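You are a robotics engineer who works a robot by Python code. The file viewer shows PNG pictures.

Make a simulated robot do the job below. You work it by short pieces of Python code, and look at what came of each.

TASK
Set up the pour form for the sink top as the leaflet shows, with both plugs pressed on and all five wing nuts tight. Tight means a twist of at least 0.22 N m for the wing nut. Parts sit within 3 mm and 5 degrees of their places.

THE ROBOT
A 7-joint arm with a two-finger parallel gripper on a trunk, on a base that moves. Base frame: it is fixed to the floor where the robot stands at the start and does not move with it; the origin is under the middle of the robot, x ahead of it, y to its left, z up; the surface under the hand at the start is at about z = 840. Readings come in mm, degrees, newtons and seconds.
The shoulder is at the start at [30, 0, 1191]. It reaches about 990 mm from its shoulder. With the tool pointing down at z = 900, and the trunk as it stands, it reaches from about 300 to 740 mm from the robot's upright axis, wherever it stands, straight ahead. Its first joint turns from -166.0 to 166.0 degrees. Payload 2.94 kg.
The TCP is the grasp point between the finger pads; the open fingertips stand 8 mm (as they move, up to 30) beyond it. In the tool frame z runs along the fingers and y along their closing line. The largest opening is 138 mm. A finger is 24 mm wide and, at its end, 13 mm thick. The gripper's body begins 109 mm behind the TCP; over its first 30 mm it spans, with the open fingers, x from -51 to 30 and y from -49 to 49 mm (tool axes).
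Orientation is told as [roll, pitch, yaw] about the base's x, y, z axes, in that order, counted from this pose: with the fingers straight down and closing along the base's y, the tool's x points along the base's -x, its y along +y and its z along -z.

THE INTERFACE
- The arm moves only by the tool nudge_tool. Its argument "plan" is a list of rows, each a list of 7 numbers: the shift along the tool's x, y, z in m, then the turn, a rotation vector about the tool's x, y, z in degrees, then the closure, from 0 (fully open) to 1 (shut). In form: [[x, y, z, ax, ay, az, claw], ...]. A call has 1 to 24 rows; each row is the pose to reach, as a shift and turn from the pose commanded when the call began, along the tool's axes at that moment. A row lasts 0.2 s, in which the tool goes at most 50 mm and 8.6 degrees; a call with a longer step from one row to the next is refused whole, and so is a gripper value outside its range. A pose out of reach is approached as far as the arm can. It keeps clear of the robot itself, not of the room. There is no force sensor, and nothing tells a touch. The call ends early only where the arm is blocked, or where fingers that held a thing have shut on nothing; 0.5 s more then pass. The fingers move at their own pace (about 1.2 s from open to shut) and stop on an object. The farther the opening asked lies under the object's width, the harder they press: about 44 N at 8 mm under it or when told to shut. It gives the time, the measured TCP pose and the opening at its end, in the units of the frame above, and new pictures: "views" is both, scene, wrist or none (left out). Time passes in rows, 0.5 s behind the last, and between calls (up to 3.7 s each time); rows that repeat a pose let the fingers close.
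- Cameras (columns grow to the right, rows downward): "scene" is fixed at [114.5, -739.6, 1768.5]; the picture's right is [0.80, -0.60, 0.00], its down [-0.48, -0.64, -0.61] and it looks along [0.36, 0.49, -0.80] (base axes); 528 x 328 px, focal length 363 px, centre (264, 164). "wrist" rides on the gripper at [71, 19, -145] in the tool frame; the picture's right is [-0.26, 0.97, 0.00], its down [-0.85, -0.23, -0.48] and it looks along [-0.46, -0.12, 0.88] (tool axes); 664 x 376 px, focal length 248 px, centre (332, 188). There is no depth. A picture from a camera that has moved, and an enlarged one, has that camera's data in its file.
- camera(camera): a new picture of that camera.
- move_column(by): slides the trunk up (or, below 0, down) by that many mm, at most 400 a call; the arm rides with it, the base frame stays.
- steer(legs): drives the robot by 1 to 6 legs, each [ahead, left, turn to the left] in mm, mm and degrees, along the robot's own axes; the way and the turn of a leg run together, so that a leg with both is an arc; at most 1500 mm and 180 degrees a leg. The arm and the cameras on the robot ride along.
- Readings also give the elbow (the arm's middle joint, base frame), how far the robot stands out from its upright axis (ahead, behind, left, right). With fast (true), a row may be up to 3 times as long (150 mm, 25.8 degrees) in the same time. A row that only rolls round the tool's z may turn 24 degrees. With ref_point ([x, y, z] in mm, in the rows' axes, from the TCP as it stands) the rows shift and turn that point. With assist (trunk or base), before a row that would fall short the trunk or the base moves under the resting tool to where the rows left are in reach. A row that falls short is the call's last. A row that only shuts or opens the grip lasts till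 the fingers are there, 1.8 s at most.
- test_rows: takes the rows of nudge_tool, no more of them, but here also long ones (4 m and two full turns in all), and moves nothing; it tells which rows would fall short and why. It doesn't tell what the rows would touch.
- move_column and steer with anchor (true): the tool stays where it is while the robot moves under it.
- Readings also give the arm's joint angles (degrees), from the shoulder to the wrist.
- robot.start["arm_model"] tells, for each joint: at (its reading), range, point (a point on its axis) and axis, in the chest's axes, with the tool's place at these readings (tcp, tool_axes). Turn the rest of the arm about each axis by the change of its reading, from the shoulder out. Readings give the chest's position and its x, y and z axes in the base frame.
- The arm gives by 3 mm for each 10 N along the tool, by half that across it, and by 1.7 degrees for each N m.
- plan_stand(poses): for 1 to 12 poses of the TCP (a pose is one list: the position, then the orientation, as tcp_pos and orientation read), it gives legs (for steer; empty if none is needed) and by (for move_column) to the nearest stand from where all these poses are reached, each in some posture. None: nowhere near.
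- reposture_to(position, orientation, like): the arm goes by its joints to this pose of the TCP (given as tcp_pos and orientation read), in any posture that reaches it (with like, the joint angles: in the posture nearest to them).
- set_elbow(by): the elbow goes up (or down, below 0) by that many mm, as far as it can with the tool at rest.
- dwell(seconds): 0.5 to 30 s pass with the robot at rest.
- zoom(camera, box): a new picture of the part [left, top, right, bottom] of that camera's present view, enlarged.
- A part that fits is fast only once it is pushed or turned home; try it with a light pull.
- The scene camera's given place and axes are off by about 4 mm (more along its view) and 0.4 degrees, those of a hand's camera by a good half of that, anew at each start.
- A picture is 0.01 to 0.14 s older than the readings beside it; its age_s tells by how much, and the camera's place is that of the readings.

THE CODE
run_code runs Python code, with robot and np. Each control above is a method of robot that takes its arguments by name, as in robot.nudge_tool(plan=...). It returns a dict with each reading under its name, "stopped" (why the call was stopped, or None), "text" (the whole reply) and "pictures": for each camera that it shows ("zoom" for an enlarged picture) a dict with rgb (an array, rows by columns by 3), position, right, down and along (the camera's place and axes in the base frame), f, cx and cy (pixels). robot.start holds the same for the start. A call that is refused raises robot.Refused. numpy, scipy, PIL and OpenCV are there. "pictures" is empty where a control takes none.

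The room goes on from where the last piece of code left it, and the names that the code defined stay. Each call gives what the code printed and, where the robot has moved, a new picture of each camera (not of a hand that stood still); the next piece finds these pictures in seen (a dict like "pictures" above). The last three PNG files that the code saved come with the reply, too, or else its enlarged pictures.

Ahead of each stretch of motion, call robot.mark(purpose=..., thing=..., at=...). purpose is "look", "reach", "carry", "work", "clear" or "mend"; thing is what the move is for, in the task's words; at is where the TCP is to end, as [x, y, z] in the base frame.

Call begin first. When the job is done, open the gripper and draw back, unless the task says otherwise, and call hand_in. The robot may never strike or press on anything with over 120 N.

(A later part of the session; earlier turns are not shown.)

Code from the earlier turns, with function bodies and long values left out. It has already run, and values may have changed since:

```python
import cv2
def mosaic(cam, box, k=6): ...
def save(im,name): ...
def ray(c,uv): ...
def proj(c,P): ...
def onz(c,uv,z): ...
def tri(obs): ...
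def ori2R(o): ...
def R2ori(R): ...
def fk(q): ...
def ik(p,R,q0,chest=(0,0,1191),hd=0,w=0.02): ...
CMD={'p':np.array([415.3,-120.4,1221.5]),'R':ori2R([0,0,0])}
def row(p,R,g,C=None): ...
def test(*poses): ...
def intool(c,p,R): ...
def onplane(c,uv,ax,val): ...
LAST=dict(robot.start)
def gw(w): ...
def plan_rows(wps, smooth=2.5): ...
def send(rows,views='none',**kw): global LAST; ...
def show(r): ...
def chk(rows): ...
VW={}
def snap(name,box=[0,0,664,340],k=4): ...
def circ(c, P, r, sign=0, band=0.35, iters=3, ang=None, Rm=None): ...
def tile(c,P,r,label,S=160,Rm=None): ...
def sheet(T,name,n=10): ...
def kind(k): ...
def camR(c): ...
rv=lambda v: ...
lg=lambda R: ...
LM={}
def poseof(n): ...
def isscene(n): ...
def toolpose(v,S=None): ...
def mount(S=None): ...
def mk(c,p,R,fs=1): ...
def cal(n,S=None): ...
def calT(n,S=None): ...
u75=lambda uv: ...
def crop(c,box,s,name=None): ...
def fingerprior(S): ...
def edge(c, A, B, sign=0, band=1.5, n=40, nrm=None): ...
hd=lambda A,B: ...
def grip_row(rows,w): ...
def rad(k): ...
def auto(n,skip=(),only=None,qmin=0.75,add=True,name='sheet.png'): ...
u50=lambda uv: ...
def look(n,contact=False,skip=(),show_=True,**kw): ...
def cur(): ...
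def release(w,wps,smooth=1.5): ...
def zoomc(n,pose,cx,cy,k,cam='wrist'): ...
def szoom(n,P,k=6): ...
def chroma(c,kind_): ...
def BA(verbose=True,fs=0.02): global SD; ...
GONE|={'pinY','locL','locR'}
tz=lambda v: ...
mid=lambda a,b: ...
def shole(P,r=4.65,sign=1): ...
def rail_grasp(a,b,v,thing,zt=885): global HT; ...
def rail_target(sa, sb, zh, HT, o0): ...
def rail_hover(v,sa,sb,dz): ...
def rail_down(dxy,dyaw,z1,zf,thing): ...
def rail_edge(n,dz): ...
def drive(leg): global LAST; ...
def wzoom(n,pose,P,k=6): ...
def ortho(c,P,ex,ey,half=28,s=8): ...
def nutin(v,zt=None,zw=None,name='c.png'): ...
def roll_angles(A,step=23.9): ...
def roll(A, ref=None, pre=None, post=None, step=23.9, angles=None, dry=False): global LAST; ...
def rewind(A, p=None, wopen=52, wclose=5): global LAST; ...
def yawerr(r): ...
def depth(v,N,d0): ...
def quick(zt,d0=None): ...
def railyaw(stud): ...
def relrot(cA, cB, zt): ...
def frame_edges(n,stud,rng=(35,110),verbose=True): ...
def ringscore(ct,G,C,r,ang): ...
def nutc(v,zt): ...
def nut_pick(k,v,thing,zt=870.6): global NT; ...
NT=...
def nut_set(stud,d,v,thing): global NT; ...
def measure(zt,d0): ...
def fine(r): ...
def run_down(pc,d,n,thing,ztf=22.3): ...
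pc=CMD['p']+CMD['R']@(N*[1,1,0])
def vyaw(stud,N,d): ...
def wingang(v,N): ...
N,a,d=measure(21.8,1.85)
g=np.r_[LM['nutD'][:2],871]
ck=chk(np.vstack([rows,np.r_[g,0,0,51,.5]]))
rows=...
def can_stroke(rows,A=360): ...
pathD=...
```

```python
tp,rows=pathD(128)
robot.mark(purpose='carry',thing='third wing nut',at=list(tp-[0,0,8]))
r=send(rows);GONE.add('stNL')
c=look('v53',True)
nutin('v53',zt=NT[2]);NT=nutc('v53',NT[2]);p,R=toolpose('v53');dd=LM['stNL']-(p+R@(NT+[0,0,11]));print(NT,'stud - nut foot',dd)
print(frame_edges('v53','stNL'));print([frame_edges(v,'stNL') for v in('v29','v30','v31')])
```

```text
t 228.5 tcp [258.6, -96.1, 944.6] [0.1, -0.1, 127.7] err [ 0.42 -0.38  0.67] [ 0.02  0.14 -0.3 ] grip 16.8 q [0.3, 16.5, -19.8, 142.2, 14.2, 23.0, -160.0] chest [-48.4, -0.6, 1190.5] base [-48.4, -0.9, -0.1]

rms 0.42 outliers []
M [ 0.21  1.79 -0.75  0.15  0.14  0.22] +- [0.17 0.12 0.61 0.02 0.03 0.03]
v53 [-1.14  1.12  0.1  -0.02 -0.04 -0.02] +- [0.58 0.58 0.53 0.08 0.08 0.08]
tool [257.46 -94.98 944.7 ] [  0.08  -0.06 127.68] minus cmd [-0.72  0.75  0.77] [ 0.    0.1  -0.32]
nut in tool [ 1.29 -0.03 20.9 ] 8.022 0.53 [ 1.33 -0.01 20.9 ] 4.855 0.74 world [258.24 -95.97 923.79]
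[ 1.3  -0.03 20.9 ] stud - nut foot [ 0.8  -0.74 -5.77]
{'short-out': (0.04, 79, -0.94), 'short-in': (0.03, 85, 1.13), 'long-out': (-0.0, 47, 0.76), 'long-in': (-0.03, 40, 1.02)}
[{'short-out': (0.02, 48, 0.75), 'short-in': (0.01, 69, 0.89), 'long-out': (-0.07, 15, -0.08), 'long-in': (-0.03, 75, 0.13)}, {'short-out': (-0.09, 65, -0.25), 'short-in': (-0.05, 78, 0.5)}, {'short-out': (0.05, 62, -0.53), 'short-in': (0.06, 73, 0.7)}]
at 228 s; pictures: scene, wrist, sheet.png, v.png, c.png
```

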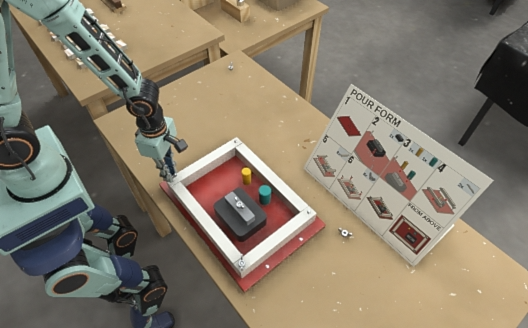

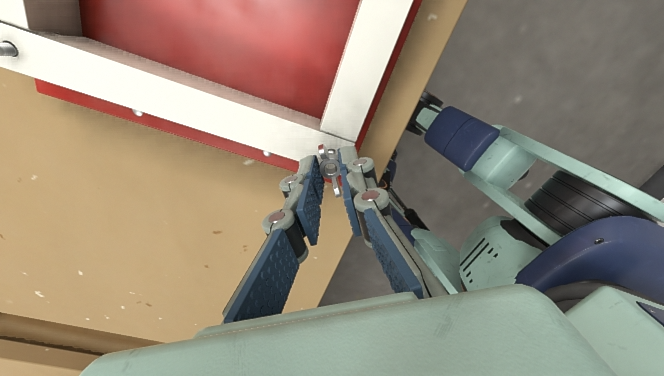

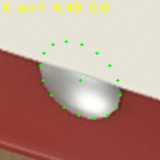

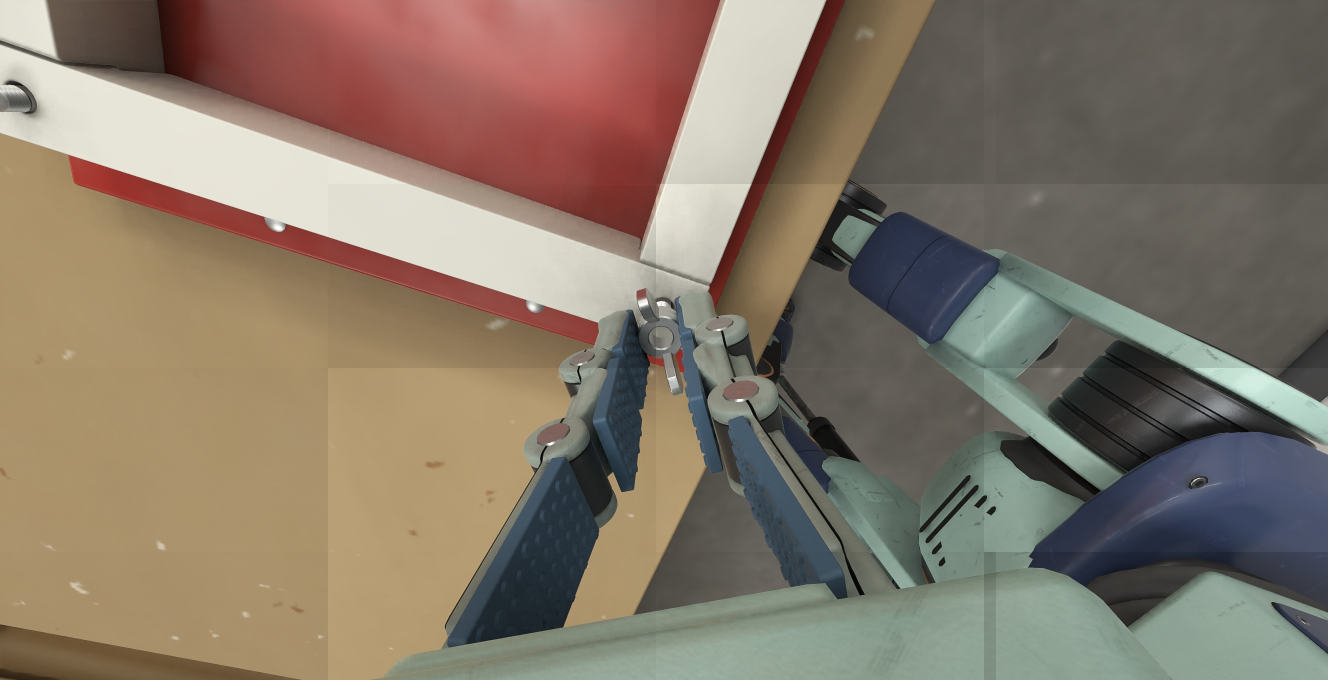

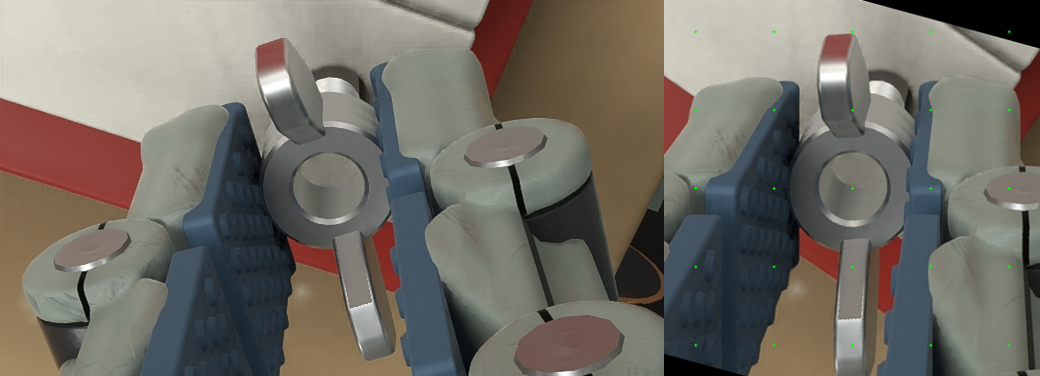

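```python
def overlay(v,stud,name='d.png'):
    c=cal(v+'z');im=ortho(c,LM[stud]-[0,0,9.3],[1,0,0],[0,1,0],half=12,s=25)
    cv2.circle(im,(300,300),100,(0,255,0),1,cv2.LINE_AA);cv2.circle(im,(300,300),118,(255,0,0),1,cv2.LINE_AA);return im
sheet([overlay('v36','stNR'),overlay('v49','stC'),overlay('v53','stNL')],'d.png')
c=cal('v53');cc=dict(c);x=c['rgb'].astype(np.float32)+3;cc['gray']=255*x[...,1]/x[...,0]
for k in('scr1','scr2'):
    P,r_,q=circ(cc,LM[k]-[0,0,.7],4.5,-1,ang=np.linspace(15,165,40),band=.35);print(k,P-LM[k],r_,q)
```

```text
scr1 [ 0.05  0.18 -0.7 ] 4.525570102549506 1.0
scr2 [-0.42  0.1  -0.7 ] 4.4366486304960056 1.0
at 228 s; pictures: d.png
```

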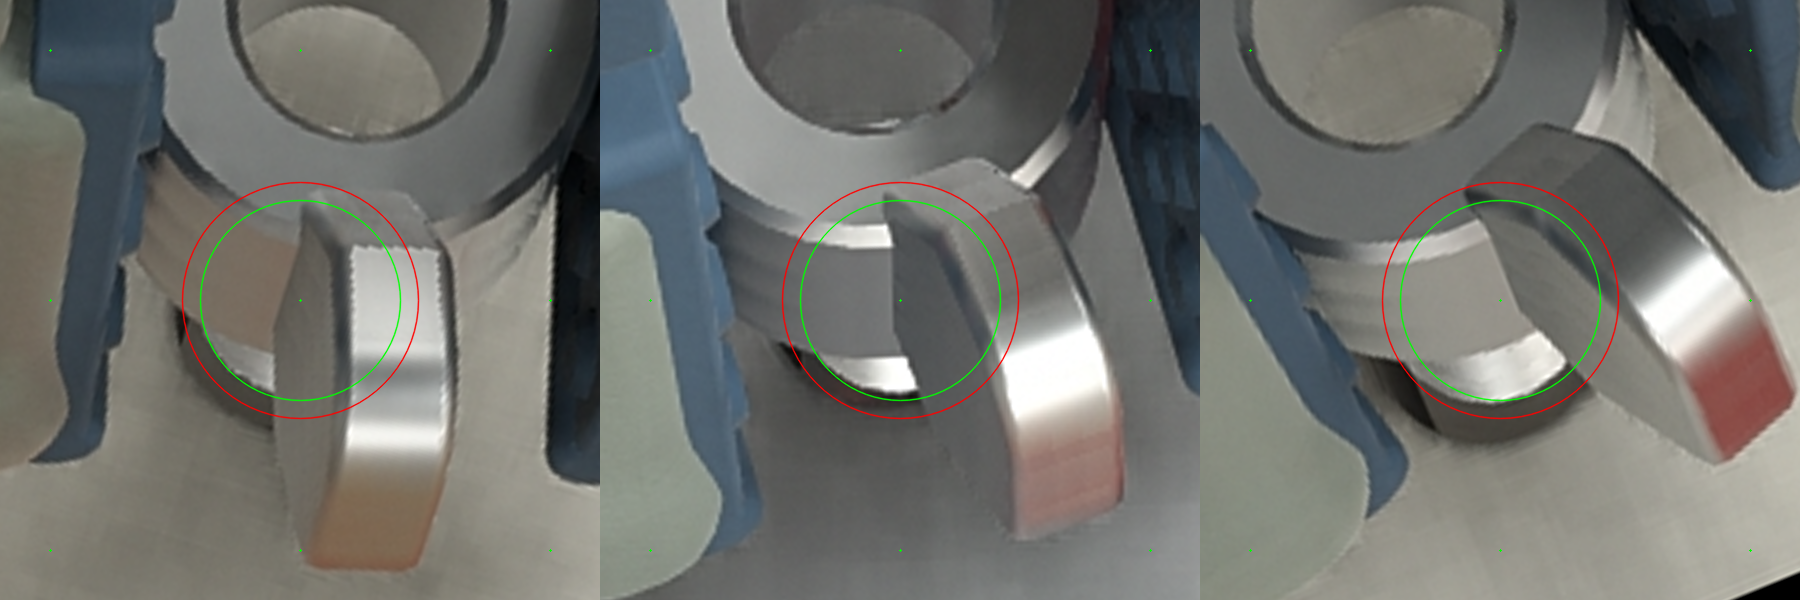

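```python
def nut_set(stud,d,v,thing):
    global NT
    xy=CMD['p'][:2]+d[:2];z0=CMD['p'][2];zf=z0+d[2]-5.0
    robot.mark(purpose='carry',thing=thing,at=[*xy,zf])
    r=send(plan_rows([dict(p=[*xy,z0-3],v=4),dict(p=[*xy,zf],v=3.5)],smooth=1))
    look(v,True,show_=False);VW[v]['w']=.5;nutin(v,zt=NT[2]);N=nutc(v,NT[2]);p,R=toolpose(v);e=LM[stud]-(p+R@(N+[0,0,11]));print('stud - nut foot',e,'shift in hand',N-NT,depth(v,N,8.1))
    ok=np.linalg.norm(N-NT)<.4 and e[2]>1.9 and np.linalg.norm(e[:2])<1.6;NT=N;return ok
if nut_set('stNL',np.array([0.65,-0.85,-5.7]),'v54','third wing nut'):
    robot.mark(purpose='work',thing='third wing nut',at=list(CMD['p']))
    r=roll(360,ref=NT*[1,1,0])
    if r:N,a,d=measure(NT[2],6.85)
```

```text
t 229.5 tcp [258.6, -94.8, 935.4] [0.2, -0.1, 127.7] err [-0.23  1.77  2.17] [-0.04  0.22 -0.3 ] grip 16.8 q [7.1, 17.8, -12.6, 142.1, 10.5, 20.9, -156.6] chest [-48.7, -0.2, 1190.9] base [-48.4, -0.9, -0.1]

rms 0.42 outliers []
M [ 0.21  1.8  -0.75  0.15  0.14  0.22] +- [0.17 0.12 0.61 0.02 0.03 0.03]
v54 [-0.58 -0.14  0.26  0.01 -0.04 -0.01] +- [0.55 0.54 0.54 0.08 0.08 0.08]
tool [258.02 -94.94 935.66] [  0.16  -0.08 127.69] minus cmd [-0.81  1.63  2.43] [-0.04  0.17 -0.31]
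nut in tool [ 1.34 -0.04 20.9 ] 8.017 0.54 [ 1.33 -0.03 20.9 ] 4.872 0.72 world [258.81 -96.   914.76]
stud - nut foot [ 0.26 -0.74  3.27] shift in hand [ 0.02 -0.    0.  ] (np.float32(7.0238357), np.float64(8.099999999999973), np.float64(-0.06000000000000022))
t 233.2 tcp [257.9, -95.8, 934.3] [-0.1, 0.2, 128.0] err [-0.93  0.77  1.07] [-0.1 -0.2  0. ] grip 16.8 q [-47.8, 55.9, -79.1, 142.4, 75.1, 57.3, 145.1] chest [-49.6, 1.3, 1190.8] base [-48.4, -0.9, -0.1]
   q121 nut [ 1.39 -0.05 20.9 ] wing -3.75 24.2 yaw err 0.0 depth [ 7.1   6.81 -0.  ] to seat 1437
at 233 s; pictures: scene, wrist, sheet.png, c.png
```

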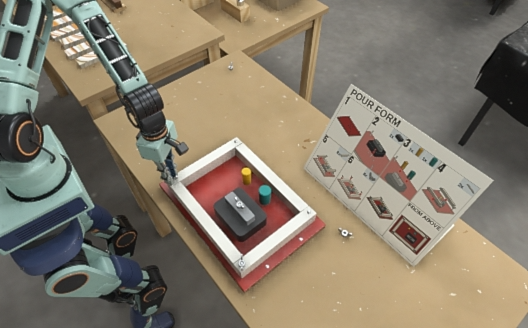

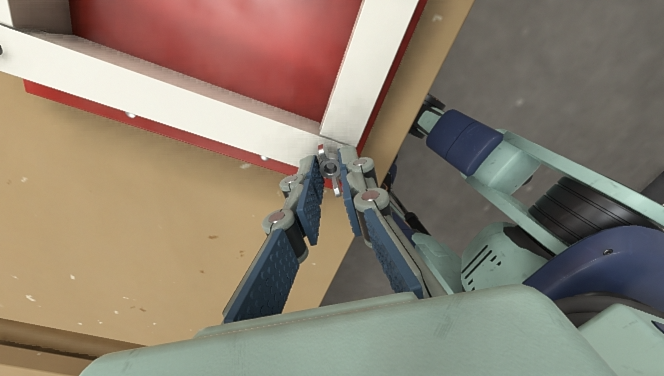

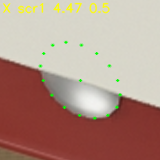

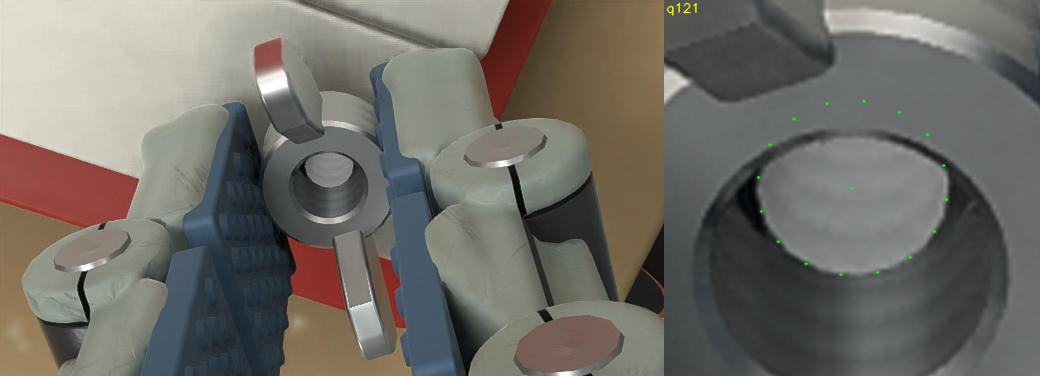

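```python
pc=CMD['p']+CMD['R']@(N*[1,1,0]);pc[2]=930.2
d=run_down(pc,6.83,3,'third wing nut');print(d);print(LAST['text'])
```

```text
t 238.5 tcp [259.8, -97.3, 929.6] [0.2, 0.1, 127.8] err [ 0.07  0.33 -0.6 ] [-0.2  0.1 -0.2] grip 16.8 q [7.0, 18.8, -12.8, 142.0, 11.2, 20.1, -157.6] chest [-49.8, 0.2, 1188.3] base [-48.4, -0.9, -0.1]
   q122 nut [-1.26 -0.08 17.29] wing -4.0 25.7 yaw err -0.2 depth [ 6.47  6.85 -0.  ] to seat 1449
t 242.3 tcp [260.1, -97.8, 928.9] [0.1, 0.0, 127.7] err [ 0.37 -0.17 -1.3 ] [-0.06  0.08 -0.3 ] grip 16.8 q [-47.1, 56.0, -78.1, 142.1, 75.5, 56.7, 145.3] chest [-49.8, -0.1, 1188.7] base [-48.4, -0.9, -0.1]
   q123 nut [-1.22 -0.09 17.29] wing -4.25 24.5 yaw err -0.3 depth [6.17 5.6  0.03] to seat 1089
t 247.6 tcp [259.4, -97.2, 930.6] [0.2, 0.0, 128.0] err [-0.33  0.43  0.4 ] [-0.12  0.16  0.  ] grip 16.8 q [8.9, 18.8, -10.8, 142.0, 9.8, 19.8, -156.5] chest [-48.9, -0.0, 1190.6] base [-48.4, -0.9, -0.1]
   q124 nut [-0.71 -0.07 18.54] wing -3.75 25.6 yaw err 0.0 depth [ 6.75  5.6  -0.  ] to seat 1089
t 251.5 tcp [259.9, -96.9, 928.7] [-0.1, -0.1, 127.4] err [ 0.17  0.73 -1.5 ] [ 0.14 -0.02 -0.6 ] grip 16.8 q [-46.7, 55.2, -77.6, 142.1, 75.2, 56.2, 145.6] chest [-49.0, -0.3, 1190.2] base [-48.4, -0.9, -0.1]
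   q125 nut [-0.71 -0.09 18.54] wing -4.5 25.7 yaw err -0.6 depth [6.32 4.49 0.03] to seat 769
t 256.8 tcp [261.0, -97.5, 930.7] [0.2, 0.2, 128.1] err [1.27 0.13 0.5 ] [-0.28  0.03  0.1 ] grip 16.8 q [9.0, 18.8, -10.6, 142.1, 9.2, 19.7, -155.8] chest [-49.0, -0.1, 1190.2] base [-48.4, -0.9, -0.1]
   q126 nut [-0.91 -0.13 19.79] wing -3.75 25.3 yaw err 0.1 depth [ 6.67  4.41 -0.  ] to seat 746
t 260.6 tcp [259.9, -96.2, 928.9] [-0.1, 0.0, 127.7] err [ 0.17  1.43 -1.3 ] [ 0.06 -0.08 -0.3 ] grip 16.8 q [-46.7, 55.4, -77.6, 142.2, 75.6, 56.2, 145.1] chest [-48.6, -0.0, 1190.7] base [-48.4, -0.9, -0.1]
   q127 nut [-0.92 -0.15 19.79] wing -4.25 24.6 yaw err -0.3 depth [5.79 3.22 0.03] to seat 403
3.2200000000000015
t: 260.6
tcp_pos: [259.9, -96.2, 928.9]
orientation: [-0.1, 0.0, 127.7]
grip_width: 16.8
joint angles: [-46.7, 55.4, -77.6, 142.2, 75.6, 56.2, 145.1]
elbow: [213.2, 196.2, 1391.1]
joints allow a turn about the tool's z of: [30.0, -360.0]
trunk travel left (down, up): [-410.0, 43.0]
robot x, y, heading: [-48.4, -0.9, -0.1]
stands out: [364.0, 283.0, 283.0, 283.0]
chest position: [-48.6, -0.0, 1190.7]
chest axes: [[1.0, 0.0, -0.0003], [0.0, 1.0, 0.0001], [0.0003, -0.0001, 1.0]]
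at 261 s; pictures: scene, wrist, c.png
```

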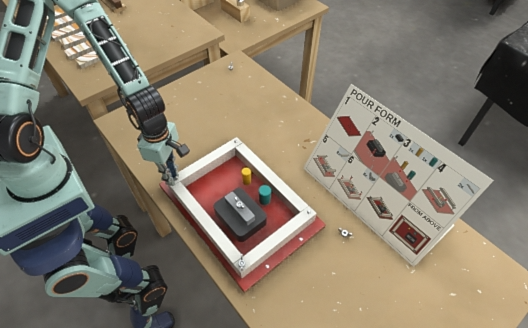

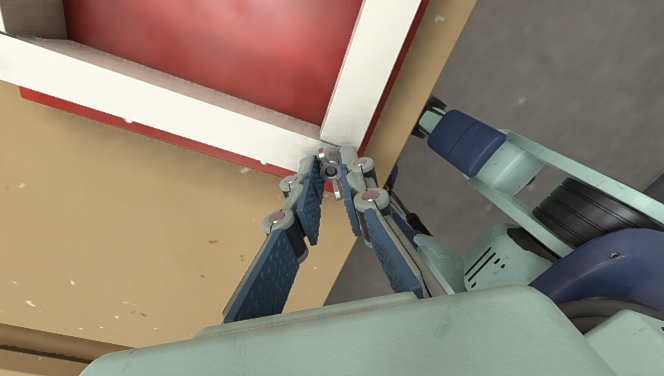

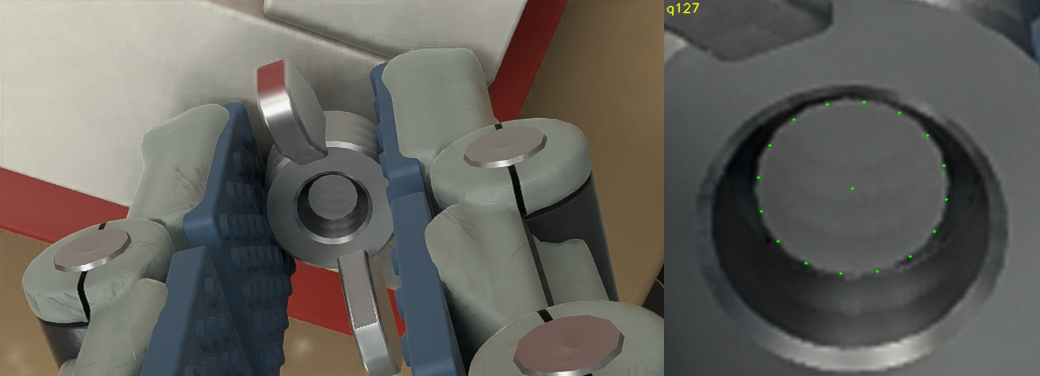

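```python
def seat(stud,pc,thing,A=214):
    robot.mark(purpose='work',thing=thing,at=list(pc))
    r=rewind(360,pc)
    if not fine(r):return
    r=roll(180)
    if not fine(r):return
    N,a,d=measure(21.0,2.55);yb=vyaw(stud,N,d);d1=d
    r=rewind(180)
    if not fine(r):return
    N,a,d=measure(21.6,2.55)
    if ((d+d1)/2-1.82)*288<170:return
    r=roll(A);N,a,d=measure(21.6,1.87);y=vyaw(stud,N,d);return N,a,y
pc=CMD['p']+CMD['R']@[-.7,0,0]
out=seat('stNL',pc,'third wing nut')
```

```text
t 266.0 tcp [259.0, -96.3, 930.5] [0.0, 0.1, 127.7] err [-0.3   0.78  0.3 ] [-0.08 -0.06 -0.3 ] grip 16.8 q [10.8, 18.6, -9.0, 142.2, 8.4, 19.5, -154.9] chest [-48.8, -0.1, 1190.5] base [-48.4, -0.9, -0.1]
t 268.2 tcp [258.9, -96.2, 930.0] [-0.1, 0.2, -52.6] err [-0.4   0.88 -0.2 ] [ 0.1  0.2 -0.6] grip 16.8 q [-30.1, 29.6, -54.1, 142.2, 52.8, 30.2, -16.2] chest [-48.9, -0.2, 1190.8] base [-48.4, -0.9, -0.1]
   q128 nut [-0.35 -0.19 21.  ] wing -3.5 28.6 yaw err -0.6 depth [10.61  2.43  0.03] to seat 176
   vision yaw err -0.64 reading -0.6 {'NRNL-': (-0.55, 75), 'FRFL+': (-0.34, 20), 'NLFL+': (-0.69, 87), 'NLFL-': (-0.68, 75)}
t 271.9 tcp [258.7, -95.8, 930.9] [0.2, 0.2, 127.9] err [-0.6   1.28  0.7 ] [-0.28  0.03 -0.1 ] grip 16.8 q [8.8, 18.7, -10.8, 142.3, 9.6, 19.4, -156.0] chest [-48.9, -0.0, 1190.9] base [-48.4, -0.9, -0.1]
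   q129 nut [ 0.29 -0.11 21.6 ] wing -3.75 25.3 yaw err -0.1 depth [6.63 2.49 0.03] to seat 193
t 274.7 tcp [258.1, -96.4, 929.6] [0.1, -0.1, -86.3] err [-1.2   0.68 -0.6 ] [-0.09 -0.11 -0.3 ] grip 15.8 q [-35.9, 34.0, -61.1, 142.4, 59.4, 34.7, 11.7] chest [-48.7, 0.1, 1190.7] base [-48.4, -0.9, -0.1]
   q130 nut [-0.5 -0.1 21.6] wing -18.25 30.3 yaw err -0.3 depth [6.77 1.77 0.03] to seat -14
   vision yaw err -0.28 reading -0.3 {'NRNL+': (-0.37, 63), 'NRNL-': (-0.15, 25), 'FRFL+': (-0.26, 95), 'FRFL-': (-0.25, 111), 'NLFL+': (-0.31, 92), 'NLFL-': (-0.27, 88)}
at 275 s; pictures: scene, wrist, c.png
```

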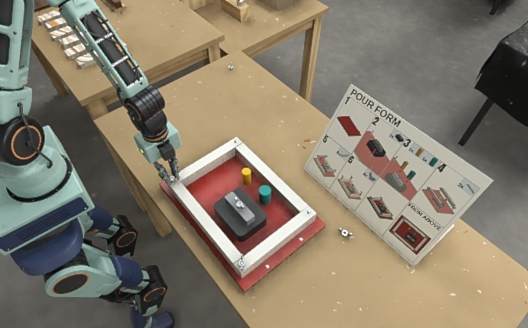

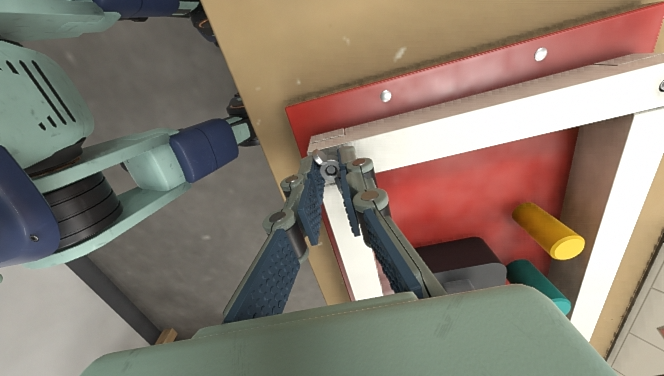

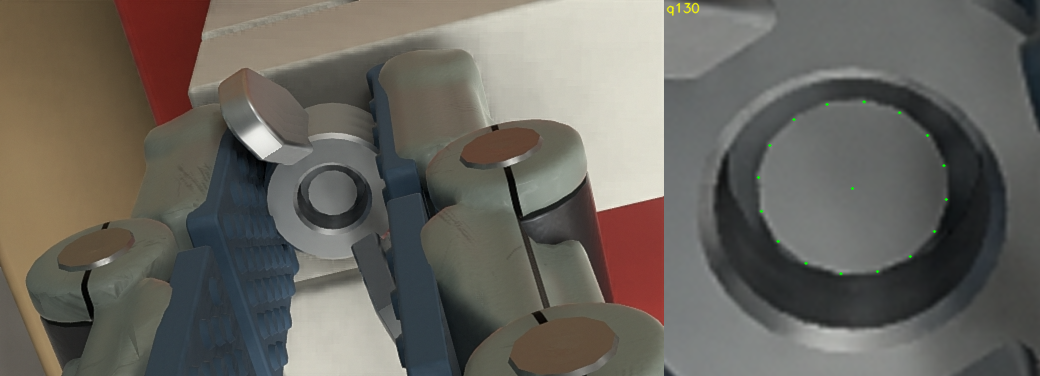

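```python
robot.mark(purpose='work',thing='third wing nut',at=list(pc))
r=roll(12);N,a,d=measure(21.6,1.85);y=vyaw('stNL',N,d)
```

```text
t 275.3 tcp [258.2, -96.7, 929.7] [0.0, 0.2, -97.6] err [-1.1   0.38 -0.5 ] [ 0.2  -0.03  0.4 ] grip 15.8 q [-37.1, 35.6, -62.9, 142.1, 60.8, 36.6, 21.8] chest [-48.7, 0.1, 1190.6] base [-48.5, -0.9, -0.1]
   q131 nut [-0.25 -0.1  21.6 ] wing -22.25 27.4 yaw err 0.4 depth [5.85 1.77 0.03] to seat -14
   vision yaw err 0.59 reading 0.4 {'NRNL+': (0.42, 68), 'FRFL+': (0.7, 122), 'NLFL+': (0.52, 89), 'NLFL-': (0.57, 89)}
at 275 s; pictures: scene, wrist, c.png
```

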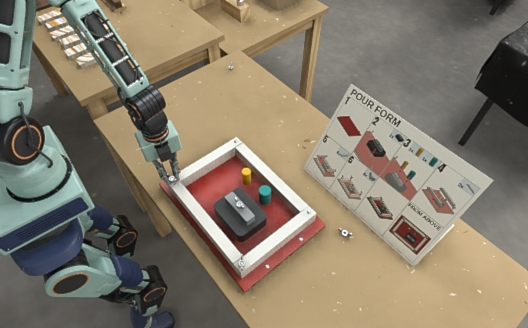

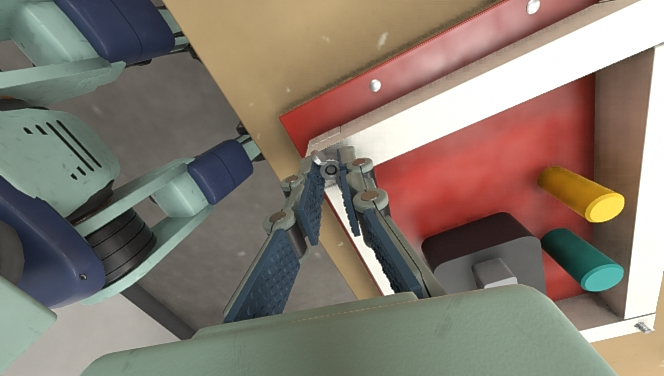

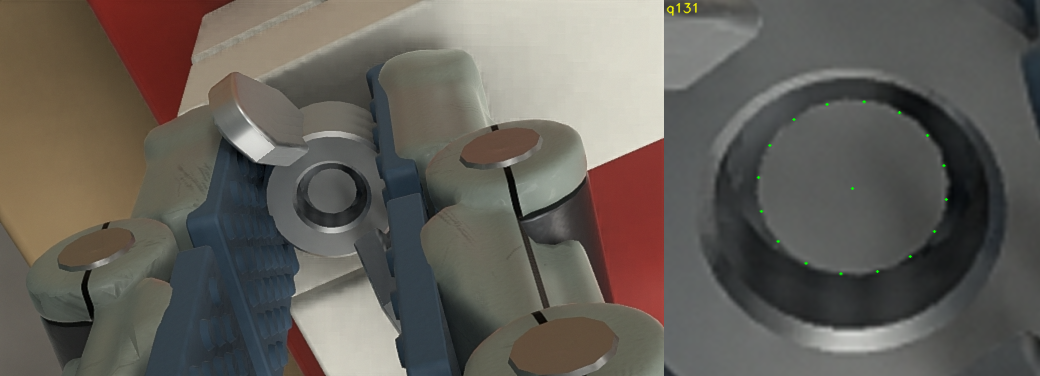

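```python
robot.mark(purpose='clear',thing='third wing nut',at=list(CMD['p']+[0,0,45]))
r=send(release(40,[dict(dp=[0,0,45],v=35)]))
robot.mark(purpose='reach',thing='fourth wing nut',at=[*LM['nutE'][:2],871])
r=drive([104,-3,0]);print(r['text'])
c=look('v55',True,show_=False)
for k,y in(('nutE',44),('nutB',-67)):
    for z in(871,900,960):print(k,z,test(([*LM[k][:2],z],[0,0,y])))
```

```text
t 277.5 tcp [260.2, -98.0, 976.4] [-0.2, 0.1, -98.2] err [ 0.9  -0.92  1.2 ] [ 0.13  0.18 -0.2 ] grip 39.5 q [-48.1, 32.1, -76.8, 140.9, 49.6, 42.9, 31.1] chest [-49.8, -0.5, 1190.2] base [-48.4, -0.9, -0.1]
t 278.9 tcp [365.3, -100.4, 976.6] [-0.2, 0.1, -98.2] err [ 0.5  -1.02  1.4 ] [ 0.13  0.18 -0.2 ] grip 39.5 q [-48.1, 32.1, -76.8, 140.9, 49.5, 42.9, 31.1] chest [55.7, -2.8, 1189.8] base [51.0, -2.9, 0.1]
None
t: 278.9
tcp_pos: [365.3, -100.4, 976.6]
orientation: [-0.2, 0.1, -98.2]
grip_width: 39.5
joint angles: [-48.1, 32.1, -76.8, 140.9, 49.5, 42.9, 31.1]
elbow: [243.1, 121.8, 1491.8]
trunk travel left (down, up): [-410.0, 44.0]
robot x, y, heading: [51.0, -2.9, 0.1]
stands out: [361.0, 283.0, 283.0, 283.0]
chest position: [55.7, -2.8, 1189.8]
chest axes: [[1.0, 0.0, -0.0001], [0.0, 1.0, 0.0], [0.0001, 0.0, 1.0]]
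stFL [1.01 0.8 ]; scr2 [0.99 0.75]; teal2 [0.97 1.1 ]; yel2 [1.08 0.9 ]; 
rms 0.43 outliers []
M [ 0.19  1.79 -0.76  0.15  0.14  0.22] +- [0.17 0.12 0.61 0.02 0.03 0.02]
v55 [-1.08 -0.63  0.01 -0.05 -0.05 -0.01] +- [0.23 0.22 0.3  0.07 0.07 0.05]
tool [ 364.22 -101.03  976.61] [ -0.15   0.05 -98.21] minus cmd [-0.58 -1.65  1.41] [ 0.07  0.14 -0.21]
nutE 871 every row is in reach
nutE 900 every row is in reach
nutE 960 every row is in reach
nutB 871 every row is in reach
nutB 900 every row is in reach
nutB 960 every row is in reach
at 279 s; pictures: scene, wrist, sheet.png
```

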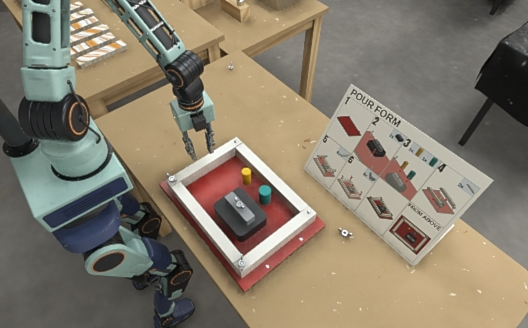

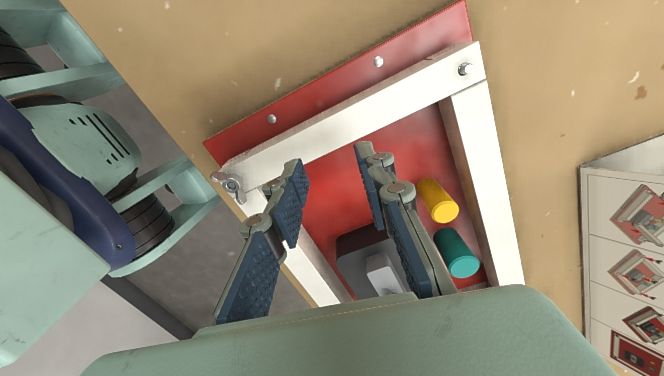

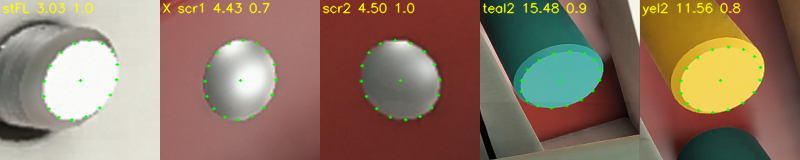

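```python
CMD['o'][2]=(CMD['o'][2]+180)%360-180;CMD['p']=CMD['p']+[-0.4,-0.5,0.6]
g=np.r_[LM['nutE'][:2],871]
rows=plan_rows([dict(p=[520,70,965],o=[0,0,-35]),dict(p=g+[-8,-8,48],o=[0,0,43]),dict(p=g+[0,0,24],o=[0,0,44],v=24)],smooth=2)
ck=chk(np.vstack([rows,np.r_[g,0,0,44,.5]]));print(ck)
def nut_check(k,v):
    c=look(v,show_=False)
    c=wzoom(v+'z',v,LM[k],6);P,r_,q=circ(c,LM[k],8.2,-1,band=.12);p,R=toolpose(v);print(P-LM[k],r_,q,wingang(v,R.T@(LM[k]-p)));return c
if ck[1].startswith('every'):
    robot.mark(purpose='reach',thing='fourth wing nut',at=list(g))
    r=send(rows);c=nut_check('nutE','v56')
    s=szoom('GnutNL',LM['stNL']);save(np.hstack([c['rgb'],cv2.resize(s['rgb'],(605,376))]),'c.png')
```

```text
(22, 'every row is in reach')
t 284.1 tcp [711.9, 287.9, 895.8] [0.3, 0.0, 43.9] err [-0.22 -0.43  0.8 ] [ 0.22  0.21 -0.1 ] grip 39.5 q [-33.8, 74.7, -28.5, 39.2, 29.4, 70.8, -28.8] chest [55.5, -2.6, 1188.5] base [51.5, -2.9, 0.1]
nutE [-0.36  0.6 ]; 
rms 0.43 outliers []
M [ 0.24  1.77 -0.76  0.15  0.14  0.22] +- [0.16 0.12 0.61 0.02 0.03 0.02]
v56 [ 0.25 -0.15 -0.08 -0.07 -0.01 -0.02] +- [0.33 0.31 0.45 0.08 0.08 0.08]
tool [712.15 287.75 895.72] [ 0.24  0.04 43.88] minus cmd [ 0.03 -0.58  0.72] [ 0.14  0.19 -0.12]
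[0.15 0.17 0.  ] 8.25536948796641 0.8194444444444444 (3.0, 19.3)
at 284 s; pictures: scene, wrist, sheet.png, c.png
```

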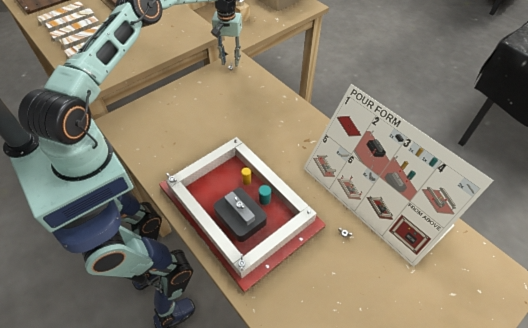

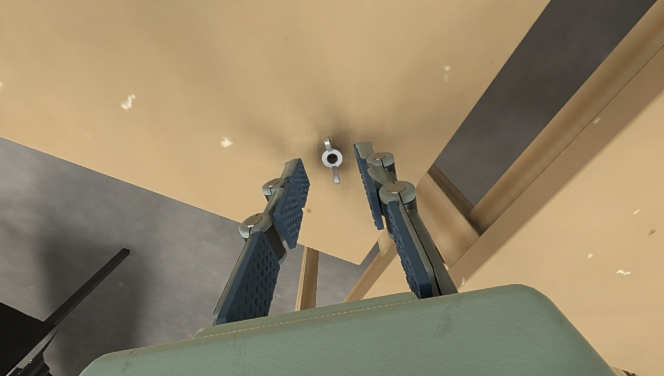

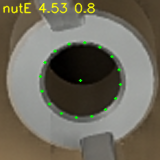

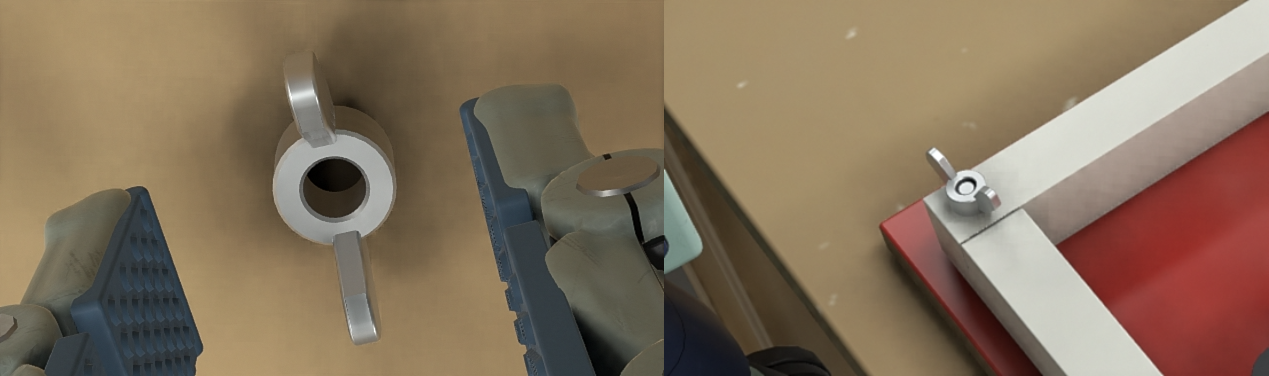

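```python
def nut_pick(k,v,thing,yaw,zt=870.8):
    global NT
    p,R=toolpose(list(VW)[-1]);g=np.r_[LM[k][:2],zt]-0.4*(p-CMD['p'])
    robot.mark(purpose='reach',thing=thing,at=list(g))
    r=send(grip_row(plan_rows([dict(p=g,o=[0,0,yaw],g=gw(34),v=12)],smooth=2),5));GONE.add(k)
    look(v,True,show_=False);N=nutin(v,zw=LM[k][2]);NT=nutc(v,N[2]);print('NT',NT,wingang(v,NT),'moved',toolpose(v)[0]+toolpose(v)[1]@NT-LM[k])
    return 15.5<r['grip_width']<17.6 and not r['stopped'] and 19.5<NT[2]<24
if nut_pick('nutE','v57','fourth wing nut',40):
    o=[0,0,134];tp=LM['stFL']+[0,0,5+11]-ori2R(o)@NT
    rows=plan_rows([dict(dp=[-6,-4,35],v=25),dict(p=[640,180,960],o=[0,0,65]),dict(p=tp+[6,10,22],o=[0,0,129]),dict(p=tp,o=o,v=13)],smooth=2)
    ck=can_stroke(rows);print(len(rows),ck)
    if ck.startswith('every'):
        robot.mark(purpose='carry',thing='fourth wing nut',at=list(tp-[0,0,8]))
        r=send(rows);GONE.add('stFL')
        c=look('v58',True,show_=False)
        nutin('v58',zt=NT[2]);NT=nutc('v58',NT[2]);p,R=toolpose('v58');dd=LM['stFL']-(p+R@(NT+[0,0,11]));print(NT,'stud - nut foot',dd)
        print(frame_edges('v58','stFL'));print(frame_edges('v55','stFL'));save(overlay('v58','stFL'),'d.png')
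```

```text
t 286.1 tcp [712.2, 287.3, 872.0] [0.2, 0.2, 39.7] err [ 0.19 -1.5   1.49] [ 0.03  0.28 -0.3 ] grip 16.6 q [-33.7, 77.0, -28.5, 38.4, 29.9, 69.4, -24.6] chest [55.6, -2.7, 1188.5] base [51.5, -2.9, 0.1]

rms 0.43 outliers []
M [ 0.24  1.77 -0.76  0.15  0.14  0.22] +- [0.16 0.12 0.61 0.02 0.03 0.02]
v57 [-0.19  0.19 -0.11  0.01  0.    0.01] +- [0.54 0.54 0.53 0.08 0.08 0.08]
tool [712.01 287.49 871.89] [ 0.21  0.2  39.71] minus cmd [ 0.   -1.31  1.38] [ 0.03  0.28 -0.29]
nut in tool [-0.86 -0.06 22.17] 8.054 0.65 [-0.98 -0.17 22.17] 4.703 0.99 world [712.6  288.   849.72]
NT [-0.8  -0.07 22.17] (-2.25, 26.7) moved [ 0.54 -0.61 -0.  ]
17 every row is in reach
t 290.1 tcp [488.5, -85.9, 946.3] [-0.1, 0.0, 133.5] err [-0.58 -1.03  1.13] [ 0.07 -0.07 -0.5 ] grip 16.6 q [-0.6, 27.7, -14.2, 120.4, 11.9, 33.4, -155.7] chest [55.6, -2.7, 1189.0] base [51.5, -2.9, 0.1]

rms 0.43 outliers []
M [ 0.23  1.76 -0.76  0.15  0.14  0.21] +- [0.16 0.12 0.61 0.02 0.03 0.02]
v58 [ 0.16  0.48  0.3  -0.04  0.09  0.01] +- [0.54 0.55 0.54 0.08 0.08 0.08]
tool [488.66 -85.42 946.6 ] [ -0.01  -0.03 133.51] minus cmd [-0.42 -0.55  1.43] [ 0.03  0.01 -0.49]
nut in tool [-0.86 -0.1  22.17] 8.004 0.58 [-0.8  -0.06 22.17] 4.873 0.72 world [488.14 -84.72 924.43]
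[-0.77 -0.06 22.17] stud - nut foot [ 0.41  0.56 -6.43]
{'short-out': (0.06, 61, -0.62), 'short-in': (-0.04, 81, 1.05), 'long-out': (-0.25, 44, 1.55), 'long-in': (-0.26, 49, -1.39)}
{'short-out': (-0.07, 77, -0.54), 'short-in': (-0.06, 72, 0.74), 'long-out': (-0.2, 85, 0.41), 'long-in': (-0.2, 85, -0.35)}
at 290 s; pictures: scene, wrist, sheet.png, c.png, d.png
```

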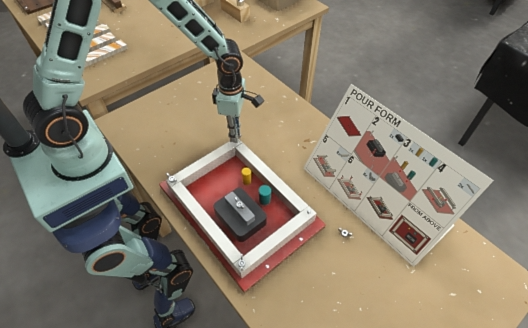

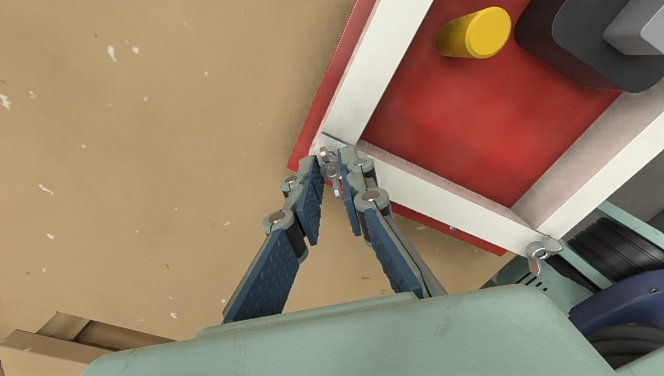

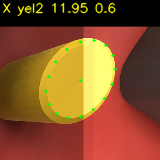

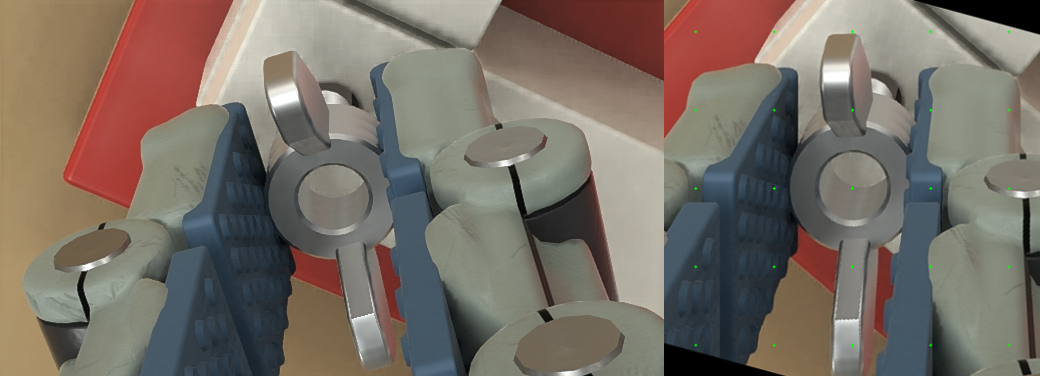

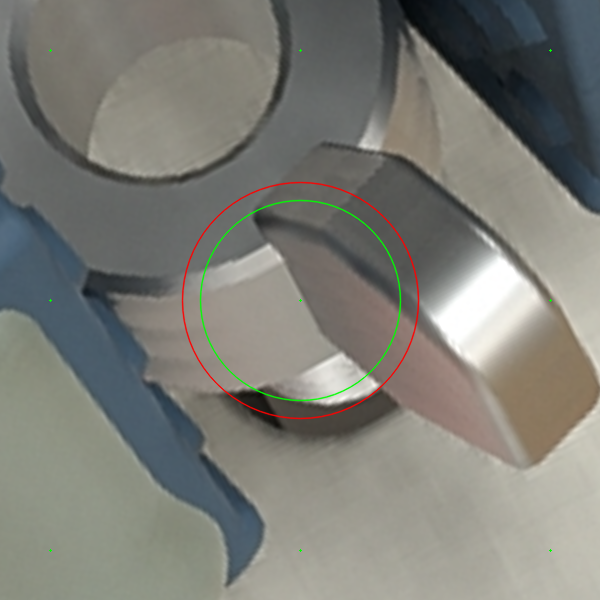

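```python
if nut_set('stFL',np.array([1.3,0.4,-6.3]),'v59','fourth wing nut'):
    robot.mark(purpose='work',thing='fourth wing nut',at=list(CMD['p']))
    r=roll(360,ref=NT*[1,1,0])
    if r:N,a,d=measure(NT[2],6.85)
```

```text
t 291.4 tcp [489.1, -84.7, 937.1] [-0.1, 0.0, 133.4] err [-1.28 -0.23  3.23] [ 0.07 -0.07 -0.6 ] grip 16.6 q [0.0, 29.1, -13.5, 120.1, 12.3, 32.1, -155.9] chest [55.6, -1.7, 1189.8] base [51.5, -2.9, 0.1]

rms 0.43 outliers []
M [ 0.23  1.76 -0.77  0.15  0.14  0.21] +- [0.16 0.12 0.61 0.02 0.03 0.02]
v59 [-0.03  0.39  0.41 -0.05  0.05  0.06] +- [0.54 0.54 0.54 0.08 0.08 0.08]
tool [489.07 -84.31 937.51] [ -0.03   0.   133.46] minus cmd [-1.31  0.16  3.63] [ 0.02 -0.02 -0.54]
nut in tool [-0.85 -0.08 22.17] 7.996 0.6 [-0.83 -0.05 22.17] 4.869 0.71 world [488.55 -83.63 915.34]
stud - nut foot [ 0.03 -0.57  2.66] shift in hand [-0.05  0.02  0.  ] (np.float32(6.537095), np.float64(8.159999999999972), np.float64(-0.03000000000000025))
t 295.3 tcp [489.2, -85.6, 936.5] [-0.2, -0.2, 133.9] err [-1.18 -1.13  2.63] [ 0.28 -0.01 -0.1 ] grip 16.6 q [-45.0, 65.9, -77.5, 120.1, 74.2, 68.3, 156.8] chest [56.2, -3.6, 1190.4] base [51.5, -2.9, 0.1]
   q132 nut [-0.84 -0.08 22.17] wing -3.0 24.5 yaw err -0.1 depth [6.96 6.95 0.03] to seat 1477
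at 295 s; pictures: scene, wrist, sheet.png, c.png
```

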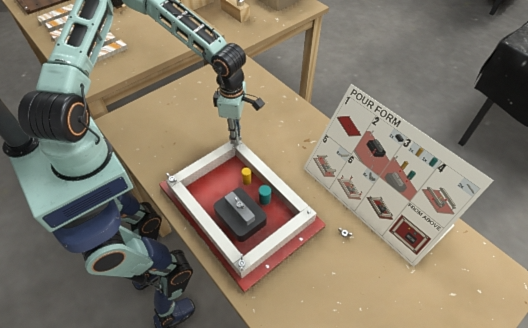

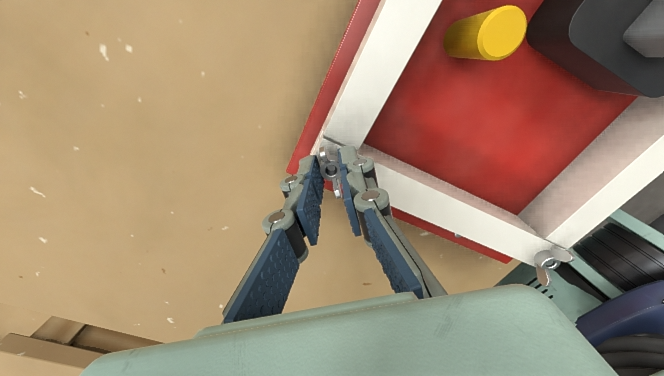

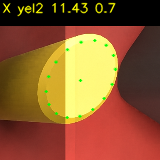

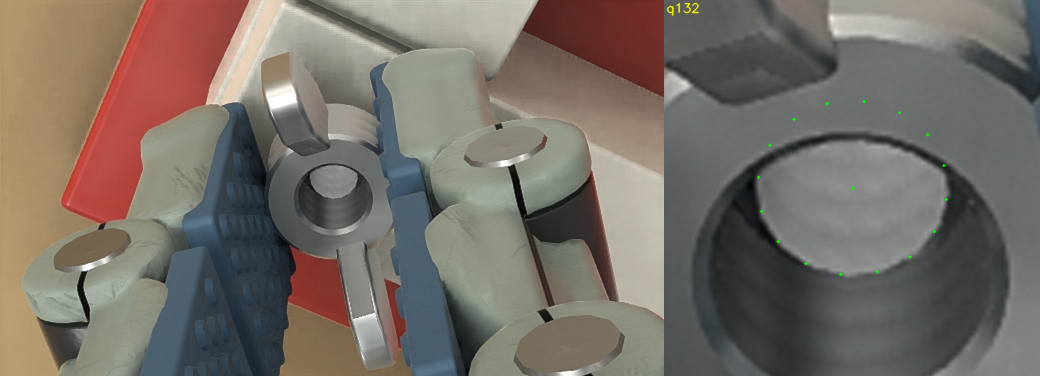

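```python
pc=CMD['p']+CMD['R']@(N*[1,1,0]);pc[2]=930.2
d=run_down(pc,6.9,3,'fourth wing nut');print(d)
if d is not None and 2.9<d<3.5:out=seat('stFL',CMD['p'].copy(),'fourth wing nut',216)
```

```text
t 300.7 tcp [489.2, -84.7, 931.1] [-0.1, -0.1, 133.9] err [-0.66 -0.89  0.9 ] [ 0.14 -0.   -0.1 ] grip 16.6 q [0.0, 29.7, -13.5, 120.5, 13.2, 31.0, -157.2] chest [55.0, -3.2, 1188.9] base [51.5, -2.9, 0.1]
   q133 nut [-0.41 -0.02 17.22] wing -2.25 24.9 yaw err -0.1 depth [7.1  6.84 0.03] to seat 1446
t 304.7 tcp [489.8, -85.4, 929.8] [-0.2, -0.1, 133.5] err [-0.06 -1.59 -0.4 ] [ 0.21 -0.08 -0.5 ] grip 16.6 q [-44.8, 65.1, -76.3, 120.4, 74.1, 66.7, 157.3] chest [55.3, -2.7, 1188.0] base [51.4, -2.9, 0.1]
   q134 nut [-0.36  0.02 17.22] wing -3.25 23.9 yaw err -0.5 depth [ 6.71  5.67 -0.  ] to seat 1109
t 310.0 tcp [490.2, -85.3, 932.6] [-0.1, -0.1, 134.0] err [ 0.34 -1.49  2.4 ] [ 0.14 -0.   -0.  ] grip 16.6 q [-0.8, 29.9, -14.5, 120.4, 14.1, 31.2, -157.8] chest [55.9, -3.2, 1190.8] base [51.5, -2.9, 0.1]
   q135 nut [-0.4   0.06 18.47] wing -2.75 24.1 yaw err -0.0 depth [ 6.88  5.61 -0.  ] to seat 1092
t 314.4 tcp [490.5, -85.8, 931.8] [-0.3, -0.1, 133.7] err [ 0.64 -1.99  1.6 ] [ 0.28 -0.15 -0.3 ] grip 16.6 q [-44.8, 65.6, -76.5, 120.4, 74.4, 67.1, 156.8] chest [55.9, -3.3, 1190.6] base [51.5, -2.9, 0.1]
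   q136 nut [-0.36  0.08 18.47] wing -3.5 23.8 yaw err -0.3 depth [ 6.38  4.56 -0.03] to seat 789
t 320.3 tcp [488.9, -85.9, 931.5] [-0.1, 0.2, 133.9] err [-0.96 -2.09  1.3 ] [-0.07 -0.21 -0.1 ] grip 16.6 q [-1.1, 29.7, -14.7, 120.6, 14.0, 31.1, -157.8] chest [55.7, -3.3, 1190.6] base [51.5, -2.9, 0.1]
   q137 nut [-0.08  0.12 19.72] wing -3.25 23.3 yaw err -0.1 depth [ 6.11  4.54 -0.  ] to seat 783
t 324.1 tcp [489.1, -85.5, 930.8] [-0.1, -0.2, 133.7] err [-0.76 -1.69  0.6 ] [ 0.21  0.07 -0.3 ] grip 16.6 q [-44.9, 65.6, -76.7, 120.4, 74.4, 67.3, 156.7] chest [56.2, -2.5, 1189.8] base [51.5, -2.9, 0.1]
   q138 nut [-0.07  0.12 19.72] wing -4.5 24.0 yaw err -0.3 depth [ 6.24  3.29 -0.  ] to seat 423
3.290000000000002
t 329.4 tcp [488.8, -85.0, 931.0] [0.0, -0.1, 134.1] err [-1.06 -1.19  0.8 ] [0.07 0.07 0.1 ] grip 16.6 q [0.3, 29.8, -13.0, 120.4, 12.4, 31.3, -156.4] chest [56.1, -2.5, 1190.3] base [51.5, -2.8, 0.1]
t 331.6 tcp [487.9, -84.4, 931.6] [0.2, 0.3, -46.3] err [-1.96 -0.59  1.4 ] [ 0.35  0.06 -0.3 ] grip 16.6 q [-32.5, 43.2, -54.4, 120.5, 52.8, 44.8, -9.9] chest [56.4, -2.5, 1189.6] base [51.5, -2.9, 0.1]
   q139 nut [ 0.15  0.01 21.  ] wing -4.25 28.9 yaw err -0.3 depth [10.53  2.39  0.03] to seat 164
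   vision yaw err -0.11 reading -0.3 {'NRNL+': (-0.15, 39), 'NRNL-': (-0.11, 121), 'NLFL+': (-0.15, 77), 'NLFL-': (-0.08, 91)}
t 335.3 tcp [489.8, -85.4, 930.0] [0.0, -0.1, 133.6] err [-0.06 -1.59 -0.2 ] [ 0.07  0.07 -0.4 ] grip 16.6 q [1.1, 29.7, -12.1, 120.4, 11.7, 31.1, -155.4] chest [55.9, -2.1, 1189.6] base [51.5, -2.9, 0.1]
   q140 nut [-0.05  0.02 21.6 ] wing -5.0 24.0 yaw err -0.4 depth [ 6.15  2.59 -0.  ] to seat 222
t 338.0 tcp [489.4, -86.6, 930.2] [-0.1, 0.5, -81.8] err [-0.46 -2.79  0.  ] [0.48 0.17 0.2 ] grip 15.5 q [-36.2, 47.7, -60.2, 120.4, 58.7, 49.3, 21.2] chest [56.0, -2.1, 1189.6] base [51.5, -2.9, 0.1]
   q141 nut [ 1.26  0.06 21.6 ] wing -22.0 25.4 yaw err 0.2 depth [ 7.75  1.85 -0.03] to seat 9
   vision yaw err 0.16 reading 0.2 {'NRNL+': (0.18, 81), 'NRNL-': (0.21, 73), 'FRFL+': (0.18, 62), 'FRFL-': (0.39, 39), 'NLFL+': (0.07, 93), 'NLFL-': (0.15, 81)}
at 338 s; pictures: scene, wrist, c.png
```

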